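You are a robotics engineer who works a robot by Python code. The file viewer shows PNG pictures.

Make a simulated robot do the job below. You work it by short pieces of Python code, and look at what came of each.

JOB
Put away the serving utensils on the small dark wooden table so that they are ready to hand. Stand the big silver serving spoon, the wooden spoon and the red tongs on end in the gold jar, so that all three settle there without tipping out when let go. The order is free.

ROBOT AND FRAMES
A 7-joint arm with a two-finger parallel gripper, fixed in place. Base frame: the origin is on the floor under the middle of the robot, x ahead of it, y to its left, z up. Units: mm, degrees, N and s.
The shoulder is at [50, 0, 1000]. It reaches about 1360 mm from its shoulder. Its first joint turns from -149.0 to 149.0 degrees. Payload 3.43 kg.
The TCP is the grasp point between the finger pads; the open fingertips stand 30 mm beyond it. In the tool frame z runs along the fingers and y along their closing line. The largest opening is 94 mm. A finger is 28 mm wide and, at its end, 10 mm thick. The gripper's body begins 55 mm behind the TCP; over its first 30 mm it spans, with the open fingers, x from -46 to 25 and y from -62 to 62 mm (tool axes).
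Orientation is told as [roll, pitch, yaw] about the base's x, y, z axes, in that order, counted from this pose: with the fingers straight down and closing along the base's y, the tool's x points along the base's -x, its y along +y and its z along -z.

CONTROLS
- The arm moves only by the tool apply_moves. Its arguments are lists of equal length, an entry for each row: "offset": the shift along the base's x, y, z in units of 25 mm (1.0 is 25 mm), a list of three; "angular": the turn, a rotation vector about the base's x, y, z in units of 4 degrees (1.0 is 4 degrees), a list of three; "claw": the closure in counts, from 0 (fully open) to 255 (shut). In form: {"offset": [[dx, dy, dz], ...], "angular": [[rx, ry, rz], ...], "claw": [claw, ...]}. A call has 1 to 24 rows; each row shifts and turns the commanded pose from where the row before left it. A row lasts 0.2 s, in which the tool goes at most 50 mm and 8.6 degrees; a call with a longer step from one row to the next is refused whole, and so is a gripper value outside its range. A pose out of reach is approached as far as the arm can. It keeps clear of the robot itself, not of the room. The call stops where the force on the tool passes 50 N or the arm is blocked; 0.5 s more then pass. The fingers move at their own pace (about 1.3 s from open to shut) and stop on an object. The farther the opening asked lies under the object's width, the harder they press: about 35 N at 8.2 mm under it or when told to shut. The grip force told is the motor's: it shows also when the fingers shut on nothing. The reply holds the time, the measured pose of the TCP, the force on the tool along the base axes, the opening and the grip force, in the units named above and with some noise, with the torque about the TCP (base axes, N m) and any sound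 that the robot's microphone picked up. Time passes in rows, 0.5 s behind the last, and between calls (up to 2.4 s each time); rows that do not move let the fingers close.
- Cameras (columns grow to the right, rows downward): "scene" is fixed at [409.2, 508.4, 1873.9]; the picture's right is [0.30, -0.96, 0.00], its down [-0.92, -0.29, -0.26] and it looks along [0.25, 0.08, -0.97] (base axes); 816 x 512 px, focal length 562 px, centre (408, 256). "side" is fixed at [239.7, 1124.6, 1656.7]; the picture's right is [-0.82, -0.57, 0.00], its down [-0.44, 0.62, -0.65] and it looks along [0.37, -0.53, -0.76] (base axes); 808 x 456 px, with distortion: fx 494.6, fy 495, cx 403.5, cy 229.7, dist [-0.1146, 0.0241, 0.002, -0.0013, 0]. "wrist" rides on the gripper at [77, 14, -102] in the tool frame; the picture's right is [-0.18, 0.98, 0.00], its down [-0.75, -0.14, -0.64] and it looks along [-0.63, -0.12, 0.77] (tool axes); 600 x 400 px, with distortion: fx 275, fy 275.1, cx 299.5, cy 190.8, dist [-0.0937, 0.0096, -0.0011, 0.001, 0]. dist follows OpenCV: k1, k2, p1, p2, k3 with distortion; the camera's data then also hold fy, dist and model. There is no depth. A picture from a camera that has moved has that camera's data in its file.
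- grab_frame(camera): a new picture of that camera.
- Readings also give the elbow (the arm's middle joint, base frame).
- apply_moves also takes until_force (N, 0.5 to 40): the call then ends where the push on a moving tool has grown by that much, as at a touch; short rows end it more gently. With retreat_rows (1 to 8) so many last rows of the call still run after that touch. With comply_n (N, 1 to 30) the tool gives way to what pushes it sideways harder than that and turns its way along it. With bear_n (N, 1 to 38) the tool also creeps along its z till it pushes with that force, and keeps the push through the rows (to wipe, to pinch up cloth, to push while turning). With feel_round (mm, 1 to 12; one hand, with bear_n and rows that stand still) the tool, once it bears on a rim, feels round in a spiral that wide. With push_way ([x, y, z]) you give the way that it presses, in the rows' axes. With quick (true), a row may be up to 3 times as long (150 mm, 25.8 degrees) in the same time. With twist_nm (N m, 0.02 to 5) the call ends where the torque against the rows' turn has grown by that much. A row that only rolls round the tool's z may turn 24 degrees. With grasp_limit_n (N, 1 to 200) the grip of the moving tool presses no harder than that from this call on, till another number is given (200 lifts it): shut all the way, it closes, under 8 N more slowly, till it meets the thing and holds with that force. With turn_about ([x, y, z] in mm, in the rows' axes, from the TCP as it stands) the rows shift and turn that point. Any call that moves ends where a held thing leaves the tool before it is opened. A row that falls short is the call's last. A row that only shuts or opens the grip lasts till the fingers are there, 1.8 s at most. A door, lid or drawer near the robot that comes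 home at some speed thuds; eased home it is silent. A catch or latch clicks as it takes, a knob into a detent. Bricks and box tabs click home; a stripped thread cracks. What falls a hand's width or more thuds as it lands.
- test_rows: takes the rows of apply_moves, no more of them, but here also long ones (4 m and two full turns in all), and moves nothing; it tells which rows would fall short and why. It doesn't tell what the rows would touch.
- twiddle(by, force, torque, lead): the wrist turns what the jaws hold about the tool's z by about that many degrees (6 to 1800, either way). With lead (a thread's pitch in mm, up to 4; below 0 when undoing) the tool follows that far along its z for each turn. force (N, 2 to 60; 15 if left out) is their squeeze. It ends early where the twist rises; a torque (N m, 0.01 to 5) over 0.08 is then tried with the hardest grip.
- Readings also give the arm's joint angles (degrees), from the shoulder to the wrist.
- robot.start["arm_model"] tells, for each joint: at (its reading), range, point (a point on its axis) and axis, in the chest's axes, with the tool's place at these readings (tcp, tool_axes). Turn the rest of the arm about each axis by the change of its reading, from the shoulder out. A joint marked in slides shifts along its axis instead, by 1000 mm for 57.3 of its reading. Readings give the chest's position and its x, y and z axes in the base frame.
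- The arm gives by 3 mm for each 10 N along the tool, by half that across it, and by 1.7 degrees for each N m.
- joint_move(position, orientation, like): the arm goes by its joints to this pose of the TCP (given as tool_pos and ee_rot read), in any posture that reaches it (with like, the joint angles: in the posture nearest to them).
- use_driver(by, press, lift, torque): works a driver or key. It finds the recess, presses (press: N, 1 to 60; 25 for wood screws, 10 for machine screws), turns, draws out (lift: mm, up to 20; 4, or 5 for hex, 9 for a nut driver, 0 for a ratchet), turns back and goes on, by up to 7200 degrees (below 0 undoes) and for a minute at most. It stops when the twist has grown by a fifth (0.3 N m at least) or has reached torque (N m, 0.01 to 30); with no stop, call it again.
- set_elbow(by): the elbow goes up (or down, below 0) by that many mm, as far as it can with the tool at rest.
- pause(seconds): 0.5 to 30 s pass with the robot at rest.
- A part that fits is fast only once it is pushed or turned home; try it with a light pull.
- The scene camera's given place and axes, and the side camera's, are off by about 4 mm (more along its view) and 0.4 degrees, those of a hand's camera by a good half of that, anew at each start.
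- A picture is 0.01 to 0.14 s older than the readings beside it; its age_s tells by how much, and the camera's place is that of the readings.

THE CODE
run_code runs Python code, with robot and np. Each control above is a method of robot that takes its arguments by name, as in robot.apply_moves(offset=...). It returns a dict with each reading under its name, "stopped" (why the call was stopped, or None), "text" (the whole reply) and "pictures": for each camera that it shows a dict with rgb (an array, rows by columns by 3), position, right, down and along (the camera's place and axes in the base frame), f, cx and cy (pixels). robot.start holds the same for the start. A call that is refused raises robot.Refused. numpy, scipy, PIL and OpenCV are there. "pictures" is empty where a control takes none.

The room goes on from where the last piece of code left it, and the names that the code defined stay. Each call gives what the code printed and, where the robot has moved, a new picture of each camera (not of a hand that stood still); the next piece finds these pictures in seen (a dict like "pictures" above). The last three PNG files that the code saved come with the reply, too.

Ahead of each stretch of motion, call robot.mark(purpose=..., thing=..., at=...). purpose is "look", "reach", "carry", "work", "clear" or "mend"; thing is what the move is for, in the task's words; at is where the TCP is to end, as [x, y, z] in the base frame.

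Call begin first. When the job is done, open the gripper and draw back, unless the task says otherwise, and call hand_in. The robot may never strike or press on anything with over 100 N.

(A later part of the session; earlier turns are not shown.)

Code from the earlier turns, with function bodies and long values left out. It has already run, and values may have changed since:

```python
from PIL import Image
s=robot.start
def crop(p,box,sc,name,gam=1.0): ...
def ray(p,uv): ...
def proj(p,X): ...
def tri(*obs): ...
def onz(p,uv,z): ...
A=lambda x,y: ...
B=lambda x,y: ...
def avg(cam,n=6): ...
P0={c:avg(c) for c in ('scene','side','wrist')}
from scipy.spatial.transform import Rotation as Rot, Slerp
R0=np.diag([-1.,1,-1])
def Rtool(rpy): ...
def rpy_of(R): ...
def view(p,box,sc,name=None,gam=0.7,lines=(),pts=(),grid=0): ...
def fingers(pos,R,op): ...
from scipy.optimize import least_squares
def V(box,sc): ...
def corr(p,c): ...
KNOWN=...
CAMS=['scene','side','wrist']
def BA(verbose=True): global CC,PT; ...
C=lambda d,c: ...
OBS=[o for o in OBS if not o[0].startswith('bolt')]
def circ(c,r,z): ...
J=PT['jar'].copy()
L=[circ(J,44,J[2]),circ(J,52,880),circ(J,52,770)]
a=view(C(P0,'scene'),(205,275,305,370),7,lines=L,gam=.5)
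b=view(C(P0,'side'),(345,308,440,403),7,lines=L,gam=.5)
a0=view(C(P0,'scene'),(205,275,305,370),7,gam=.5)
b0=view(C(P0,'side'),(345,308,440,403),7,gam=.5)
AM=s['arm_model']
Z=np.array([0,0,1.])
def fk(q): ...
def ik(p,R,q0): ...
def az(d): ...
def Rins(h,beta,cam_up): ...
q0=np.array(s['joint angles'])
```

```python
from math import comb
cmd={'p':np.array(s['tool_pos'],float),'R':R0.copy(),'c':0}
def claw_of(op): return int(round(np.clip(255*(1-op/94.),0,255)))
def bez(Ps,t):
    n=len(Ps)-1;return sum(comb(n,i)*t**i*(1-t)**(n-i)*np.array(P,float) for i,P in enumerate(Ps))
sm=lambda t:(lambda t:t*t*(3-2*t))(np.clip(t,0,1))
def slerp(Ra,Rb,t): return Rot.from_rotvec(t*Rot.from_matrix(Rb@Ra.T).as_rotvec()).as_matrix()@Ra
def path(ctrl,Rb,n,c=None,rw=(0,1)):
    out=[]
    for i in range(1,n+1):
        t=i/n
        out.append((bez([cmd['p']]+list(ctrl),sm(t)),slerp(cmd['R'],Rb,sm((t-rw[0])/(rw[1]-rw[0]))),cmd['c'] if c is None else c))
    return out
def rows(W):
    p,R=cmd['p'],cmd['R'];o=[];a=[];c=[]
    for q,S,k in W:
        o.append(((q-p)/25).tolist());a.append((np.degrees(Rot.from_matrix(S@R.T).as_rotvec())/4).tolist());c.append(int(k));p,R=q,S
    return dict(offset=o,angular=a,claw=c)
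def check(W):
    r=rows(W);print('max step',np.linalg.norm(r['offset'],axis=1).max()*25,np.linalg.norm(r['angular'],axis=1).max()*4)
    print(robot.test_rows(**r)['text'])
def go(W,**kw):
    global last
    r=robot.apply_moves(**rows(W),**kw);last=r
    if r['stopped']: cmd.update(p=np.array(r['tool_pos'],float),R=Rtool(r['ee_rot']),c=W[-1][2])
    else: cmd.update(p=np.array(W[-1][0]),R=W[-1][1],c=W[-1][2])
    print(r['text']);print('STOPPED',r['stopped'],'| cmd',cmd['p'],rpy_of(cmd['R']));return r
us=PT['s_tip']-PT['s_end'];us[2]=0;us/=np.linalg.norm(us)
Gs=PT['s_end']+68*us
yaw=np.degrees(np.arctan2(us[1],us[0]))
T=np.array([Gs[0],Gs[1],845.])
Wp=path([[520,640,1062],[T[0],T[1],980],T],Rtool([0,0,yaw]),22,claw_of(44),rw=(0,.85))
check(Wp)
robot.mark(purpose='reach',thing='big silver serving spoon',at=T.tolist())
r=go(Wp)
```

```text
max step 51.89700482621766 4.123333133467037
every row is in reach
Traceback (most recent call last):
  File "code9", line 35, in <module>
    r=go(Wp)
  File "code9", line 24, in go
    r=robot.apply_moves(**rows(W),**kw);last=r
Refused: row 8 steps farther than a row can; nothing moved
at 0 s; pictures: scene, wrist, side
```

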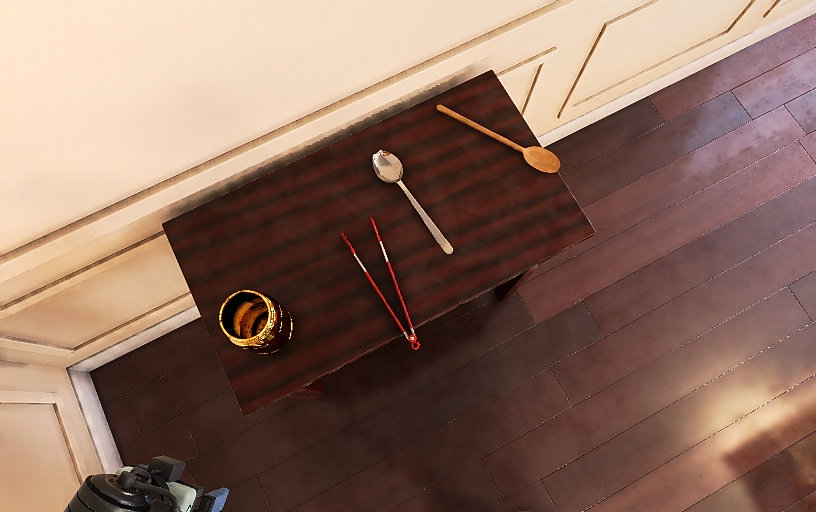

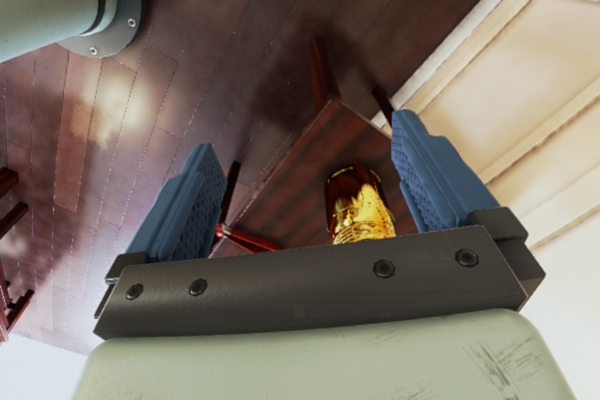

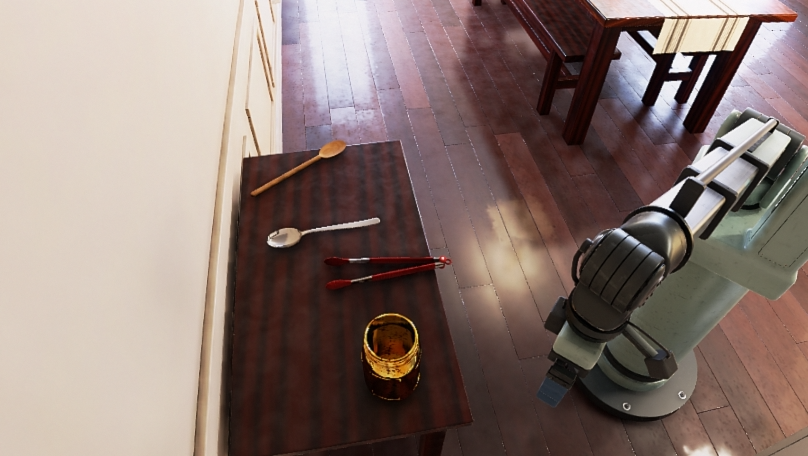

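```python
Wp=path([[520,640,1062],[T[0],T[1],980],T],Rtool([0,0,yaw]),24,claw_of(44),rw=(0,.85))
check(Wp)
robot.mark(purpose='reach',thing='big silver serving spoon',at=T.tolist())
r1=go(Wp)
P1={c:avg(c,4) for c in CAMS}
F=fingers(np.array(r1['tool_pos']),Rtool(r1['ee_rot']),r1['opening']+3)
pp=[PT[k] for k in PT if k[0] in 'st']
view(C(P1,'wrist'),(0,0,600,280),2.5,'a.png',lines=F,pts=pp)
a=view(C(P1,'side'),(300,140,420,260),6,lines=F);b=view(C(P1,'scene'),(370,160,490,280),6,lines=F)
Image.fromarray(np.hstack([a,b])).save('b.png')
```

```text
max step 47.56615112821382 3.777998554380387
every row is in reach
clock: 5.2
tool_pos: [774.8, 563.1, 845.3]
ee_rot: [0.1, -0.1, 51.4]
ft_force: [0.6, -0.3, 1.7]
torque: [0.0, 0.03, -0.01]
opening: 43.8
grip_force: 0.0
joint angles: [-37.9, 92.9, 12.5, 11.5, 0.0, -92.6, -13.7]
elbow: [695.3, 501.9, 1039.9]
joints allow a turn about the tool's z of: [180.0, -150.0]
chest position: [-0.8, -0.6, 1000.5]
chest axes: [[1.0, 0.0, 0.0], [0.0, 1.0, 0.0], [0.0, 0.0, 1.0]]
STOPPED None | cmd [776.3 564.  845. ] [ 0.   0.  51.5]
at 5 s; pictures: scene, wrist, side, a.png, b.png
```

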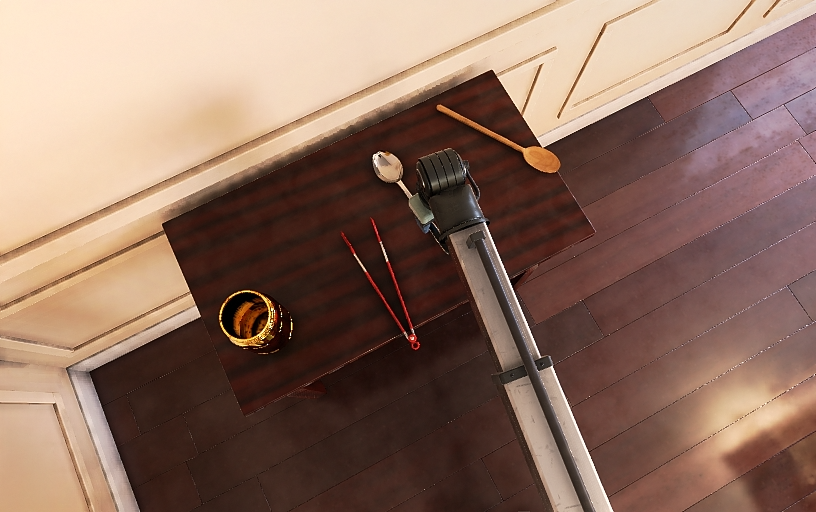

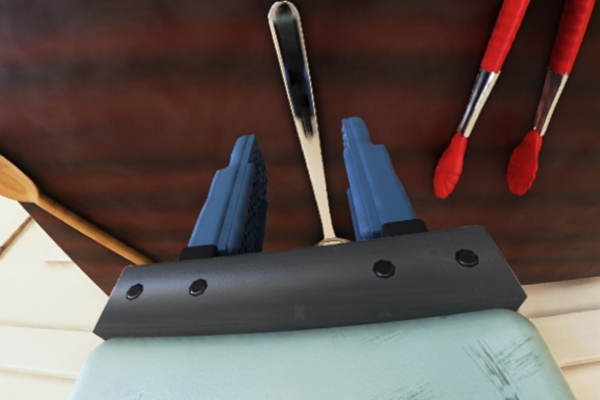

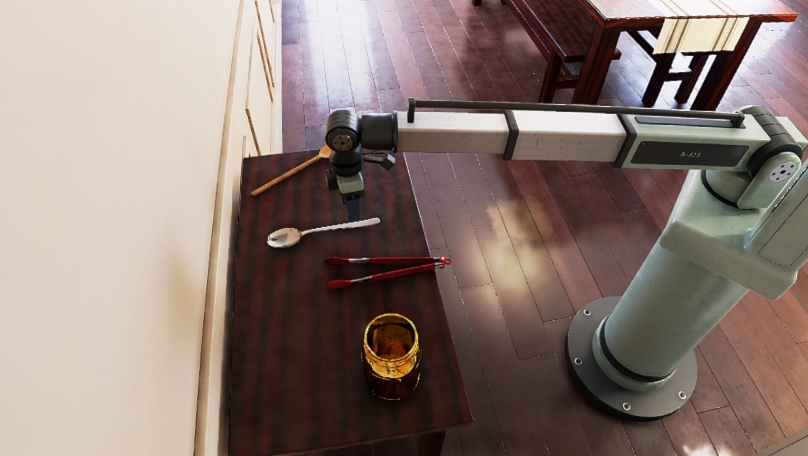

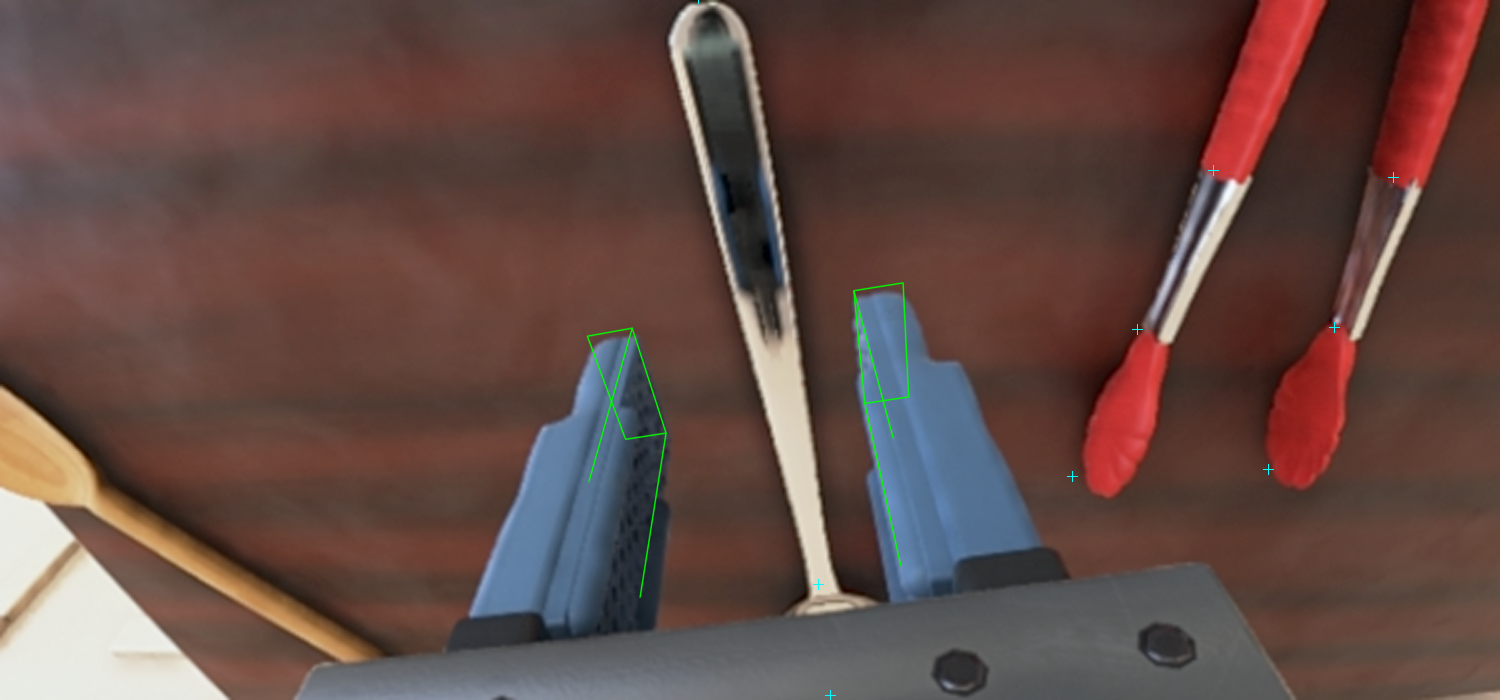

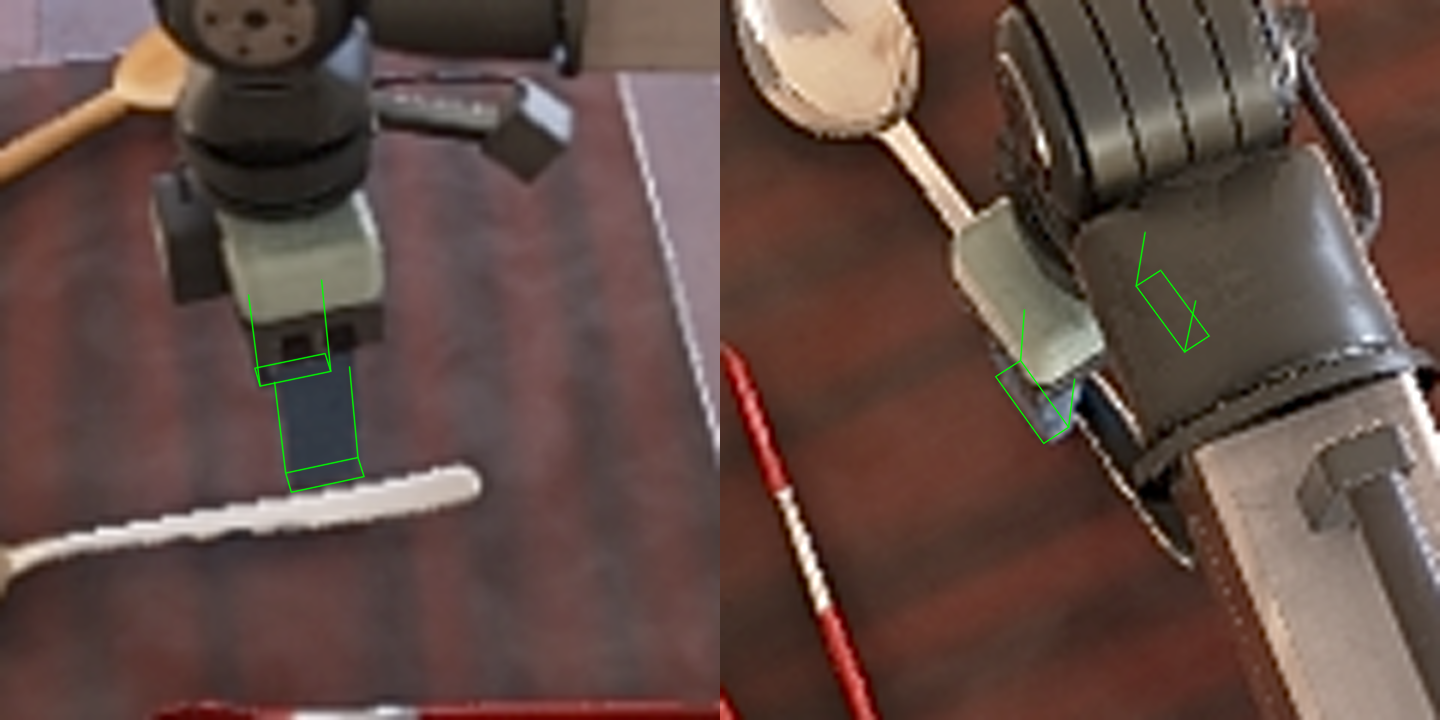

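```python
W=V((0,0),2.5)
for k,uv,sg in (('s_end',(705,2),2),('s_neck',(827,598),1.5),('t_tipR',(1104,497),1.5),('t_tipL',(1297,490),1.5),('t_Rm1',(1166,343),2),('t_Rm2',(1242,180),2),('t_Lm1',(1356,338),2),('t_Lm2',(1414,186),2),('w_neck',(97,495),2)):
    OBS.append((k,'wrist',P1['wrist'],W(*uv),sg))
tp1=np.array(r1['tool_pos']);R1=Rtool(r1['ee_rot'])
KNOWN+=[(tp1+R1@[0,33,30],'side',P1['side'],V((300,140),6)(326,482),.7),
        (tp1+R1@[0,33,30],'scene',P1['scene'],V((370,160),6)(1020-720,407),.8)]
BA()
# handle edges
def stereo_line(pa,uva,pb,poly,zs=np.arange(745,800,.25)):
    best=None;poly=np.array(poly,float)
    for z in zs:
        X=onz(pa,uva,z);q=proj(pb,X)[0]
        d=min(np.linalg.norm(q-(a+np.clip((q-a)@(b-a)/((b-a)@(b-a)),0,1)*(b-a))) for a,b in zip(poly[:-1],poly[1:]))
        if best is None or d<best[0]:best=(d,X)
    return best
us=PT['s_tip']-PT['s_end'];us[2]=0;us/=np.linalg.norm(us);ns=np.cross(Z,us)
Cc=V((255,205),7)
for uv in [(860,108),(780,122),(700,138),(600,152),(500,166),(420,177),(370,186),(330,201)]:
    o,d=ray(C(P0,'side'),Cc(*uv));X=o+d*((PT['s_end']-o)@ns)/(d@ns);print(round((X-PT['s_end'])@us),X)
view(C(P1,'wrist'),(0,0,600,400),2.5,'a.png',pts=[PT[k] for k in PT],lines=[np.linspace(PT['c_far_room'],PT['c_far_wall'],20)[6:],np.linspace(PT['c_far_wall'],PT['c_far_wall']+PT['c_near_room']-PT['c_far_room'],20)]);
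```

```text
res t_tipR scene [-1.2  0.1]
  res c_near_room wrist [0.  1.5]
  known side [-0.4  0. ]
  known scene [ 1.7 -0.3]
  known wrist [-1.3  0.8]
  known wrist [ 0.4 -0.6]
  known side [0.1 0.4]
  known scene [1.5 0.3]
scene [3.73, -1.1, -0.71, 0.21, -0.04, -0.12]
side [1.38, 0.59, 2.69, -0.17, 0.18, -0.1]
wrist [-1.34, -1.57, 1.87, -0.08, -0.05, -0.2]
c_far_room [867.7 238.6 757.5]
c_far_wall [1175.6  545.4  757.5]
c_near_room [307.8 800.4 757.3]
jar [475.5 816.5 924.3]
s_end [732.6 513.1 761.6]
s_neck [844.9 662.1 780.5]
s_tip [899.  724.7 776.7]
t_Lm1 [667.5 699.1 780.4]
t_Lm2 [639.2 665.8 779.7]
t_Rm1 [708.3 658.1 779. ]
t_Rm2 [672.1 630.9 779.2]
t_hinge [540.5 537.4 783.1]
t_ring [530.6 528.2 768.4]
t_tipL [703.1 741.2 782.6]
t_tipR [750.2 692.7 782.5]
w_end [1041.4  636.6  772.1]
w_neck [994.6 429.3 772.7]
w_tip [980.5 345.1 768.2]
5 [735.7 517.  762.9]
33 [753.1 539.1 764.9]
61 [770.3 561.  765.9]
95 [791.4 587.9 770.1]
129 [812.3 614.4 774.3]
155 [828.7 635.3 777.7]
172 [839.  648.4 778.8]
186 [847.6 659.3 775.8]
at 5 s; pictures: a.png
```

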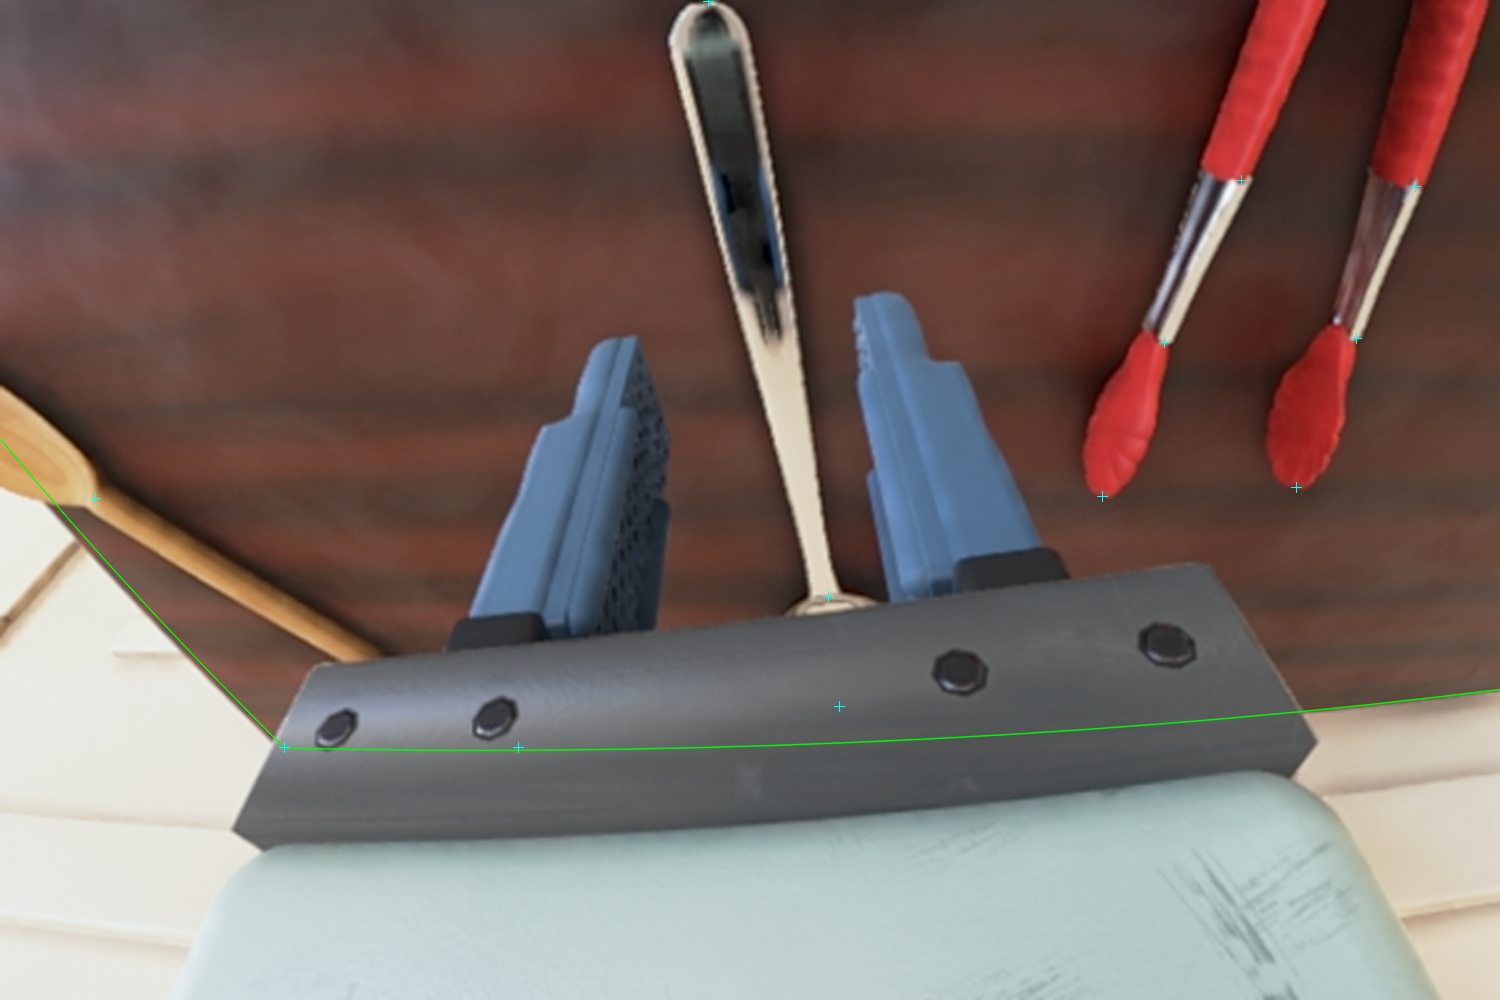

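```python
Gs=PT['s_end']+68*us+[1,.5,0]
yaw=np.degrees(np.arctan2(us[1],us[0]));Rg=Rtool([0,0,yaw])
robot.mark(purpose='reach',thing='big silver serving spoon',at=[Gs[0],Gs[1],789.])
go(path([[Gs[0],Gs[1],815],[Gs[0],Gs[1],795]],Rg,6))
Wp=[(np.array([Gs[0],Gs[1],795-1.2*i]),Rg,cmd['c']) for i in range(1,11)]
Wp.append((Wp[-1][0]+[0,0,2],Rg,cmd['c']))
r=go(Wp,until_force=3,retreat_rows=1)
```

```text
clock: 6.7
tool_pos: [774.4, 567.7, 795.5]
ee_rot: [0.1, -0.2, 51.4]
ft_force: [-1.0, -0.5, 0.4]
torque: [0.02, -0.06, 0.01]
opening: 43.8
grip_force: 0.1
joint angles: [-38.0, 89.8, 12.5, 11.5, 0.0, -89.5, -13.5]
elbow: [694.7, 504.8, 996.1]
joints allow a turn about the tool's z of: [180.0, -150.0]
chest position: [-0.8, -0.6, 1000.5]
chest axes: [[1.0, 0.0, 0.0], [0.0, 1.0, 0.0], [0.0, 0.0, 1.0]]
STOPPED None | cmd [775.7 567.  795. ] [ 0.   0.  51.8]
clock: 9.1
tool_pos: [774.6, 567.3, 792.6]
ee_rot: [0.0, -0.2, 52.0]
ft_force: [-0.5, 0.5, -0.2]
torque: [0.04, 0.03, -0.03]
opening: 43.8
grip_force: 0.0
joint angles: [-38.0, 89.5, 12.5, 11.5, 0.0, -89.3, -14.0]
elbow: [697.3, 503.5, 991.8]
joints allow a turn about the tool's z of: [180.0, -150.0]
a touch in row 7; it went on from row 11
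chest position: [-0.8, -0.6, 1000.5]
chest axes: [[1.0, 0.0, 0.0], [0.0, 1.0, 0.0], [0.0, 0.0, 1.0]]
STOPPED None | cmd [775.7 567.  785. ] [ 0.   0.  51.8]
at 9 s; pictures: scene, wrist, side
```

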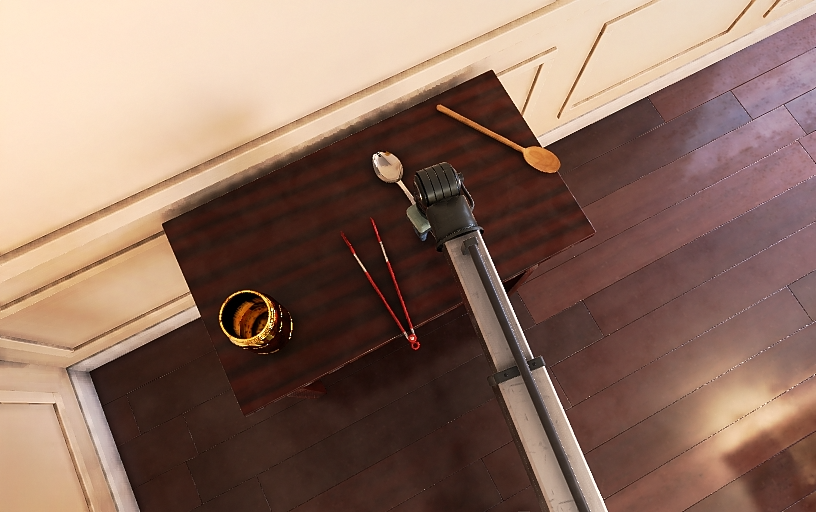

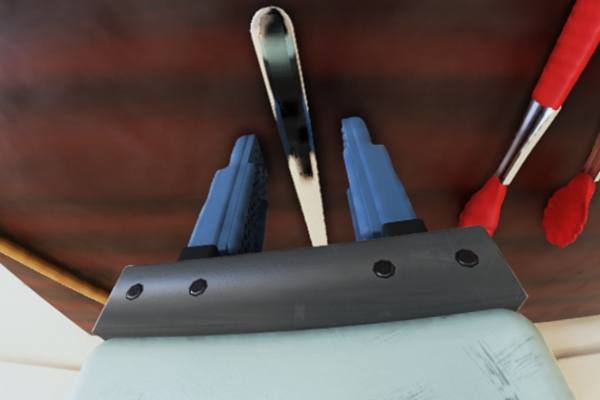

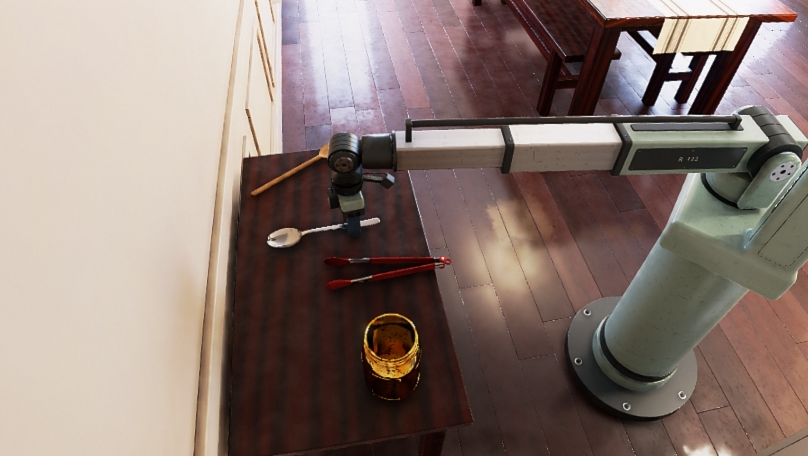

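```python
def go(W,**kw):
    global last
    r=robot.apply_moves(**rows(W),**kw);last=r
    if r['stopped'] or 'a touch' in r['text']: cmd.update(p=np.array(r['tool_pos'],float),R=Rtool(r['ee_rot']),c=W[-1][2])
    else: cmd.update(p=np.array(W[-1][0]),R=W[-1][1],c=W[-1][2])
    print('\n'.join(l for l in r['text'].split('\n') if not l.startswith(('chest','elbow','joints allow'))));print('STOPPED',r['stopped'],'| cmd',cmd['p'],rpy_of(cmd['R']));return r
cmd['p']=np.array([774.6,567.3,792.6])
P2={'wrist':avg('wrist',4)}
OBS.append(('s_end','wrist',P2['wrist'],(269,6.5),2))
OBS.append(('t_tipL','wrist',P2['wrist'],(561,246),2))
ZT=760.3;BA()
robot.mark(purpose='reach',thing='big silver serving spoon',at=cmd['p'].tolist())
rg=go([(cmd['p'],cmd['R'],255)])
view(C(rg['pictures'],'wrist'),(200,0,400,260),4,'a.png');
```

```text
res t_tipR scene [-1.1  0.1]
  res c_near_room wrist [0. 2.]
  res t_tipL wrist [-3.4 -0.2]
  known side [-0.4  0.2]
  known scene [ 1.9 -0.4]
  known wrist [-1.1  0.6]
  known wrist [-0.1 -0.9]
  known side [0.1 0.7]
  known scene [1.6 0.3]
scene [4.25, -1.27, -1.05, 0.2, -0.07, -0.09]
side [1.16, 1.09, 2.81, -0.12, 0.2, -0.12]
wrist [-1.32, -1.4, 1.33, -0.1, -0.03, -0.15]
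c_far_room [866.3 239.5 760.3]
c_far_wall [1173.5  545.7  760.3]
c_near_room [307.9 800.5 760. ]
jar [475.4 816.5 925.1]
s_end [732.2 513.3 762.9]
s_neck [844.6 662.  781.3]
s_tip [898.5 724.6 777.7]
t_Lm1 [667.3 699.1 781.2]
t_Lm2 [639.  665.8 780.6]
t_Rm1 [708.  658.  779.8]
t_Rm2 [671.9 630.9 780. ]
t_hinge [540.3 537.6 784.2]
t_ring [530.4 528.5 769.7]
t_tipL [702.4 741.1 784.5]
t_tipR [750.  692.6 783.3]
w_end [1040.7  636.5  773.2]
w_neck [994.  429.4 773.5]
w_tip [979.6 345.4 769.8]
clock: 10.1
tool_pos: [774.6, 567.3, 792.6]
ee_rot: [0.0, -0.2, 52.0]
ft_force: [0.2, -0.1, 1.1]
mean force: [0.01, -0.05, -0.03]
torque: [0.0, 0.01, 0.02]
opening: 15.5
grip_force: 34.9
joint angles: [-38.0, 89.5, 12.5, 11.5, 0.0, -89.3, -14.0]
STOPPED None | cmd [774.6 567.3 792.6] [ 0.   0.  51.8]
Traceback (most recent call last):
  File "code13", line 14, in <module>
    view(C(rg['pictures'],'wrist'),(200,0,400,260),4,'a.png');
         ~^^^^^^^^^^^^^^^^^^^^^^^^
  File "code5", line 45, in <lambda>
    C=lambda d,c:corr(d[c],CC[c])
                      ~^^^
KeyError: 'wrist'
at 10 s; pictures: scene, wrist, side
```

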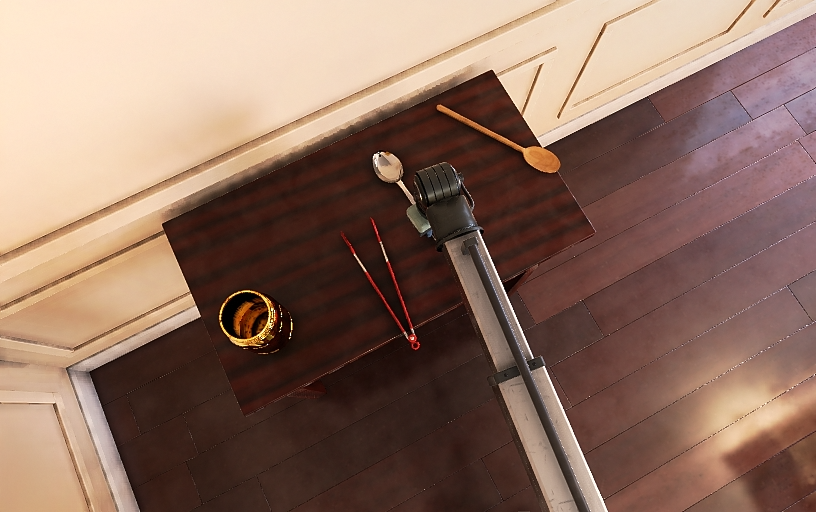

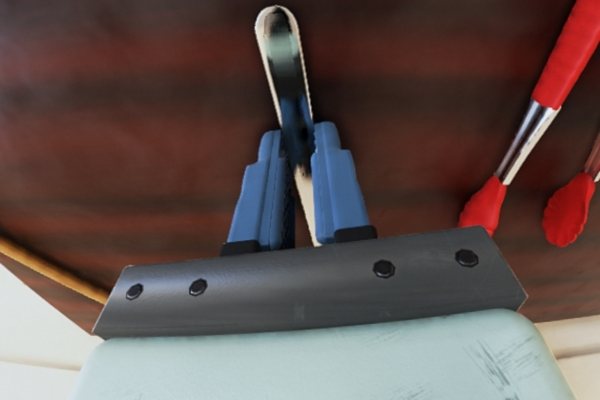

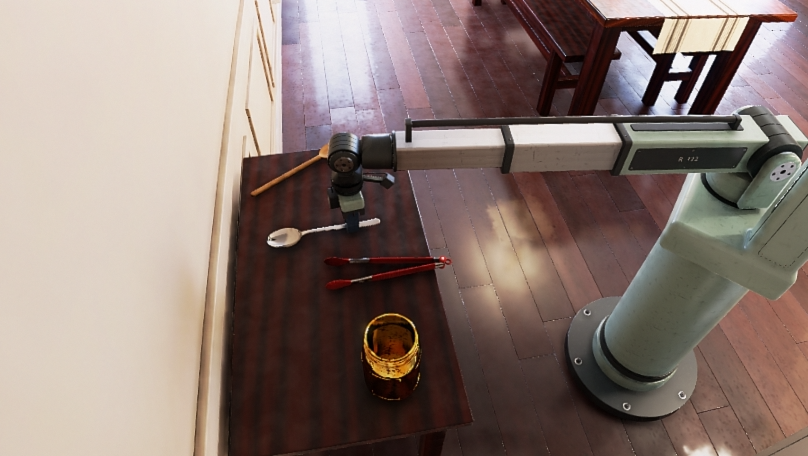

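```python
pg=np.array(rg['tool_pos']);Rg_=Rtool(rg['ee_rot'])
S_T={k:Rg_.T@(PT[k]-pg) for k in ('s_end','s_neck','s_tip')};print(S_T)
T=cmd['p']+[-8,2,80]
robot.mark(purpose='carry',thing='big silver serving spoon',at=T.tolist())
r=go(path([cmd['p']+[0,0,40],T],cmd['R'],6))
def held(r,D): 
    p=np.array(r['tool_pos']);R=Rtool(r['ee_rot']);return [p+R@v for v in D.values()]
Q={c:avg(c,2) for c in CAMS}
a=view(C(Q,'side'),(240,120,420,260),4,pts=held(r,S_T));b=view(C(Q,'scene'),(340,120,520,260),4,pts=held(r,S_T))
Image.fromarray(np.hstack([a,b])).save('a.png')
```

```text
{'s_end': array([68.8,  0.1, 29.5]), 's_neck': array([-117.7,    3.2,   11.7]), 's_tip': array([-200.2,   -0.8,   15.6])}
clock: 11.8
tool_pos: [766.8, 569.4, 871.4]
ee_rot: [0.0, -0.2, 52.0]
ft_force: [0.0, 0.7, -0.4]
torque: [-0.02, 0.02, 0.01]
opening: 16.0
grip_force: 34.9
joint angles: [-38.4, 94.5, 12.5, 11.5, 0.0, -94.3, -13.6]
STOPPED None | cmd [766.6 569.3 872.6] [ 0.   0.  51.8]
at 12 s; pictures: scene, wrist, side, a.png
```

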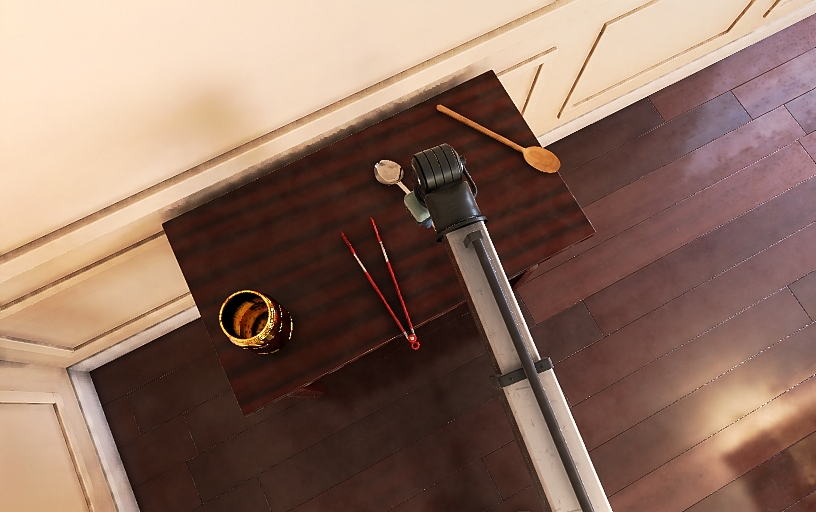

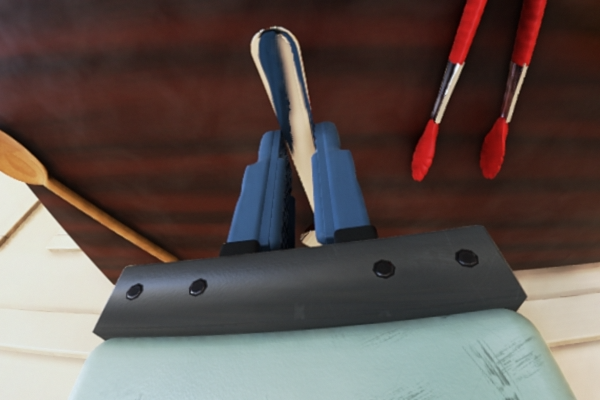

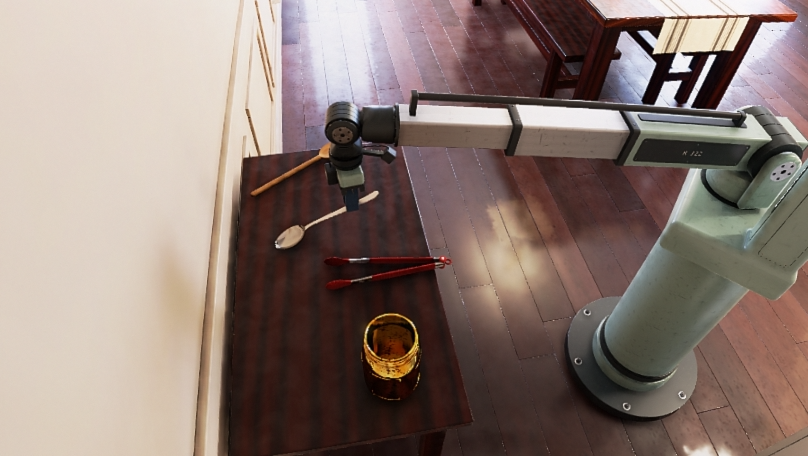

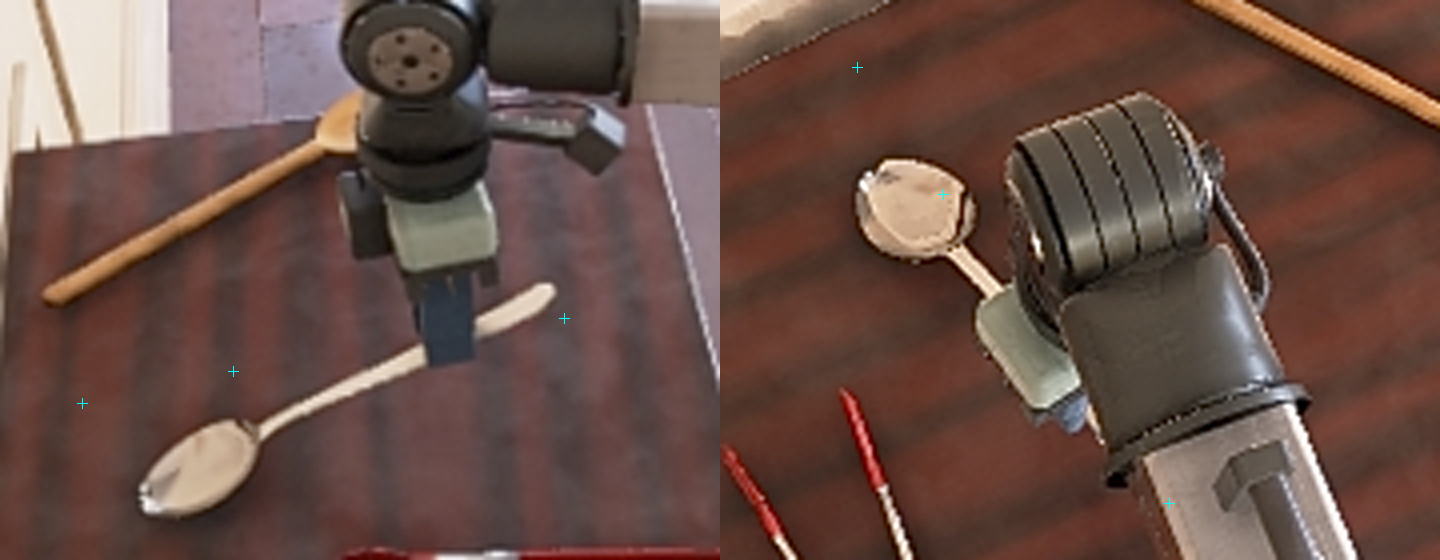

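```python
Q={c:avg(c,4) for c in CAMS}
Vs=V((240,120),4);Vc=V((340,120),4)
p=np.array(r['tool_pos']);R=Rtool(r['ee_rot'])
for k,o in {'tip':[(C(Q,'side'),Vs(141,506)),(C(Q,'scene'),Vc(870-720,168))],'neck':[(C(Q,'side'),Vs(259,434)),(C(Q,'scene'),Vc(954-720,251))],'end':[(C(Q,'side'),Vs(555,287)),(C(Q,'wrist'),(272,27))]}.items():
    X,e=tri(*o);print(k,X,e,R.T@(X-p))
for uv in [(555,287),(530,303),(500,319),(476,328),(425,354),(380,374),(320,400),(280,420),(259,434),(141,506)]:
    o,d=ray(C(Q,'side'),Vs(*uv));X=o+d*((p-o)@R[:,1])/(d@R[:,1]);print(R.T@(X-p))
view(C(Q,'wrist'),(200,0,400,260),4,'a.png');view(C(Q,'side'),(260,160,400,260),9,'b.png',lines=fingers(p,R,18));
```

```text
tip [876.6 719.9 770.6] [0.5, 0.5] [-185.9    6.1  101.5]
neck [832.9 658.6 803.8] [0.9, 0.9] [-110.7    2.8   68. ]
end [726.1 519.6 869. ] [0.0, 0.0] [64.3  1.4  2.2]
[64.6  0.   3.6]
[49.9  0.  12.1]
[32.2  0.  19.7]
[18.2 -0.  22.7]
[-12.   -0.   34.8]
[-38.6   0.   43. ]
[-74.2   0.   53.5]
[-98.3  -0.   62.7]
[-111.4    0.    70.4]
[-186.1    0.   109.1]
at 12 s; pictures: a.png, b.png
```

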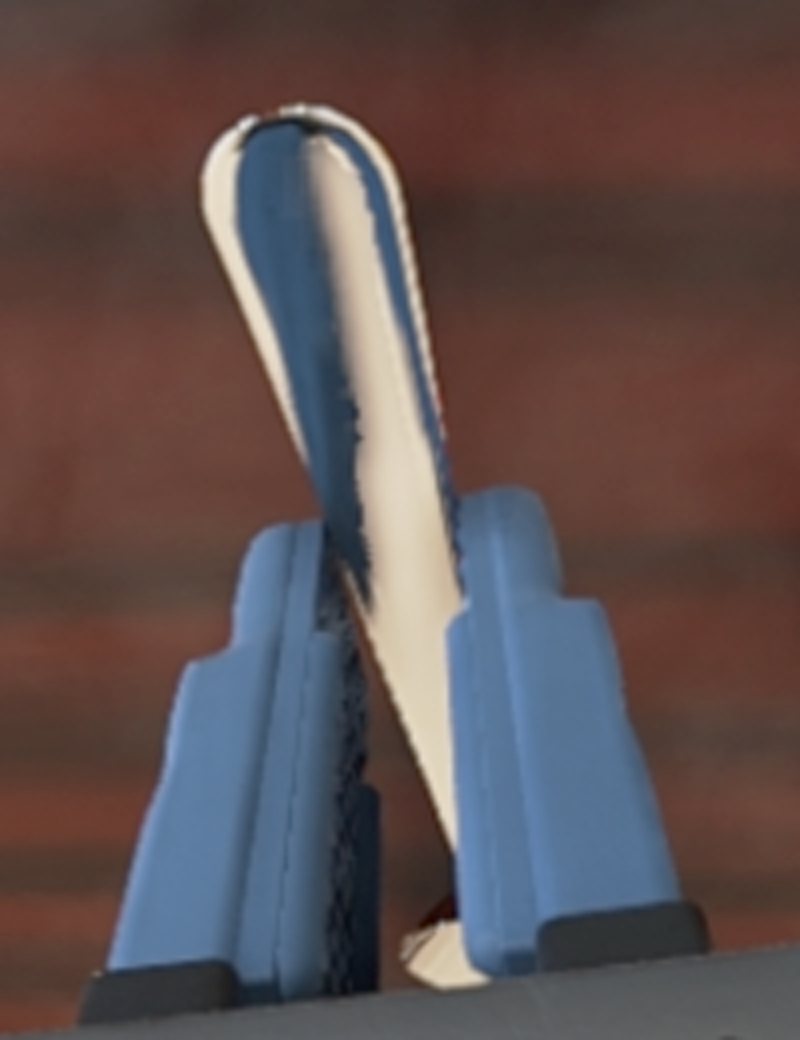

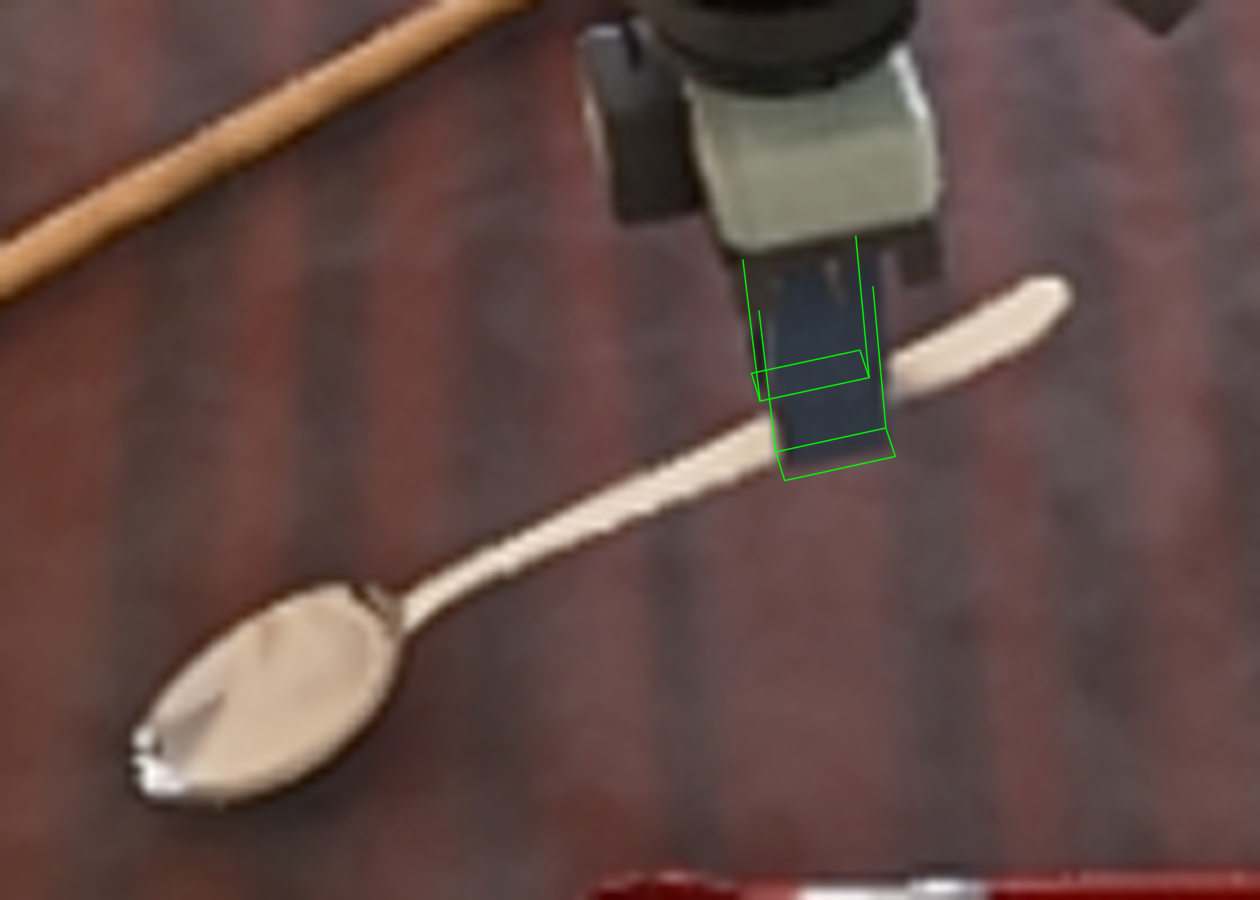

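```python
S_T={'end':np.array([64.3,1,2.5]),'neck':np.array([-110.7,2,68.]),'tip':np.array([-186,4,102.])}
def trap(t,a=.22):
    v=1/(1-a)
    return v*t*t/(2*a) if t<a else (1-v*(1-t)**2/(2*a) if t>1-a else v*(t-a/2))
H=110
Rb=Rins(H,27,True);Ra=cmd['R'];pa=cmd['p'].copy()
nw=az(45)
Wp=[];q=np.array(r['joint angles']);n=22
for i in range(1,n+1):
    t=trap(i/n);R=slerp(Ra,Rb,t)
    p=pa+np.array([-5,25,0])*t
    zt=770.6-4*min(t*3,1)+45*sm((i/n-.72)/.28)
    p[2]=zt-(R@S_T['tip'])[2]
    Wp.append((p,R,255));q=ik(p,R,q)
    d=R@(S_T['tip']-[10,0,24])
    print(i,p,'tip',p+R@S_T['tip'],'el',round(np.degrees(np.arcsin(-d[2]/np.linalg.norm(d)))),'wrist n',round((p-200*R[:,2])@nw),q[4:])
check(Wp)
```

```text
1 [766.6 569.5 873.2] tip [879.2 717.  770.5] el 22 wrist n 946 [  0.3 -94.9 -12.8]
2 [766.5 569.9 875.1] tip [881.6 714.  770.3] el 23 wrist n 949 [  1.4 -95.9 -10.9]
3 [766.3 570.7 878.5] tip [885.3 708.8 769.9] el 24 wrist n 953 [  3.1 -97.4  -7.8]
4 [766.1 571.7 883.4] tip [889.6 701.3 769.4] el 26 wrist n 959 [  5.7 -99.5  -3.4]
5 [765.8 573.1 890.2] tip [893.6 691.2 768.8] el 28 wrist n 965 [   9.3 -101.8    2.4]
6 [765.6 574.5 897.9] tip [896.  680.1 768.1] el 31 wrist n 970 [  13.3 -103.9    8.9]
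7 [765.3 576.  905.9] tip [896.4 668.9 767.4] el 34 wrist n 973 [  17.6 -105.5   15.6]
8 [765.  577.4 914. ] tip [894.8 657.8 766.7] el 37 wrist n 975 [  21.9 -106.7   22.4]
9 [764.7 578.9 922.7] tip [891.1 647.1 766.6] el 41 wrist n 974 [  26.4 -107.3   29.3]
10 [764.4 580.3 931.3] tip [885.5 637.  766.6] el 45 wrist n 972 [  30.9 -107.5   36.3]
11 [764.1 581.8 939.6] tip [878.1 627.6 766.6] el 49 wrist n 968 [  35.3 -107.1   43.3]
12 [763.8 583.3 947.4] tip [868.9 619.3 766.6] el 53 wrist n 963 [  39.5 -106.1   50.3]
13 [763.5 584.7 954.6] tip [858.1 612.  766.6] el 57 wrist n 956 [  43.6 -104.7   57.1]
14 [763.2 586.2 961. ] tip [845.9 606.1 766.6] el 61 wrist n 947 [  47.4 -102.7   63.8]
15 [762.9 587.6 966.5] tip [832.5 601.6 766.6] el 66 wrist n 938 [  50.9 -100.3   70.4]
16 [762.6 589.1 971.2] tip [818.2 598.7 766.7] el 70 wrist n 927 [ 54.  -97.4  76.7]
17 [762.4 590.5 978.9] tip [803.2 597.4 770.8] el 74 wrist n 916 [ 56.8 -94.3  83.1]
18 [762.1 591.9 989.7] tip [788.9 597.6 779.3] el 78 wrist n 904 [ 59.1 -91.2  89.1]
19 [ 761.9  592.9 1001.5] tip [777.6 598.9 790. ] el 81 wrist n 895 [ 60.5 -88.7  94. ]
20 [ 761.7  593.7 1012.4] tip [769.6 600.3 800.4] el 83 wrist n 889 [ 61.4 -86.9  97.6]
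21 [ 761.6  594.1 1020.5] tip [764.8 601.3 808.4] el 84 wrist n 885 [ 61.9 -85.8  99.9]
22 [ 761.6  594.3 1023.6] tip [763.2 601.7 811.6] el 85 wrist n 883 [ 62.  -85.5 100.7]
max step 11.82088754511987 7.6358494220195565
every row is in reach
at 12 s; pictures: scene, wrist, side
```

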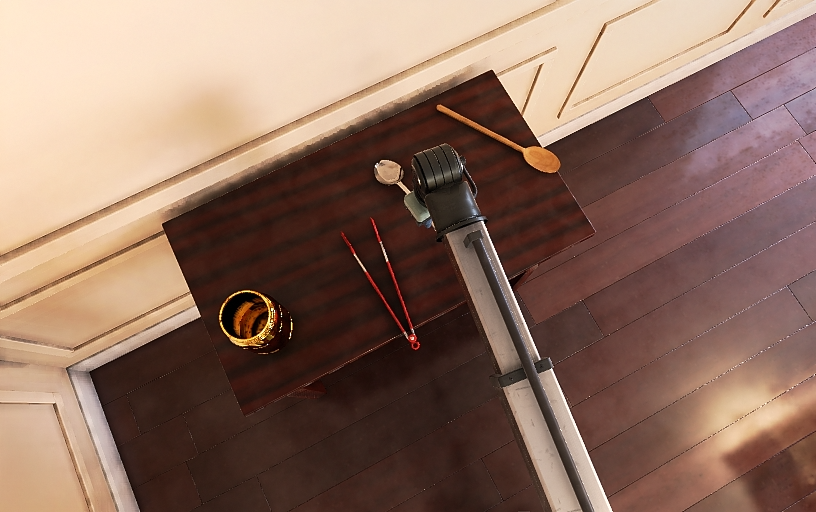

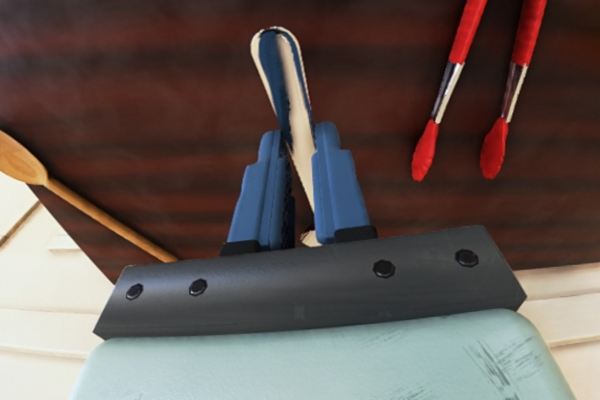

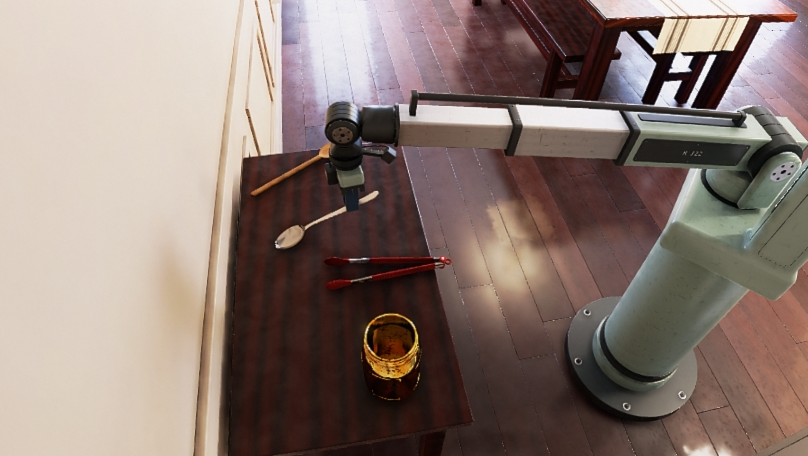

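```python
Wp=[]
for i in range(1,n+1):
    t=trap(i/n);R=slerp(Ra,Rb,t)
    p=pa+np.array([-5,25,0])*t
    zt=770.6-4*min(t*3,1)+75*sm((i/n-.68)/.32)
    p[2]=zt-(R@S_T['tip'])[2]
    Wp.append((p,R,255))
robot.mark(purpose='carry',thing='big silver serving spoon',at=Wp[-1][0].tolist())
r=go(Wp)
Q={c:avg(c,2) for c in CAMS}
a=view(C(Q,'side'),(280,100,460,260),4,pts=held(r,S_T));b=view(C(Q,'scene'),(340,120,520,280),4,pts=held(r,S_T))
Image.fromarray(np.hstack([a,b])).save('a.png')
```

```text
clock: 16.5
tool_pos: [760.2, 594.0, 1052.5]
ee_rot: [0.6, 63.1, -69.5]
ft_force: [0.5, -1.0, 0.3]
torque: [-0.01, 0.01, 0.0]
opening: 0.0
grip_force: 19.4
joint angles: [-29.0, 99.2, 11.7, 10.8, 61.9, -86.2, 102.1]
heard: thud
stopped in row 22: the held thing left the tool; the commanded pose is now the measured one
STOPPED stopped in row 22: the held thing left the tool; the commanded pose is now the measured one | cmd [ 760.2  594.  1052.5] [  0.6  63.1 -69.5]
at 17 s; pictures: scene, wrist, side, a.png
```

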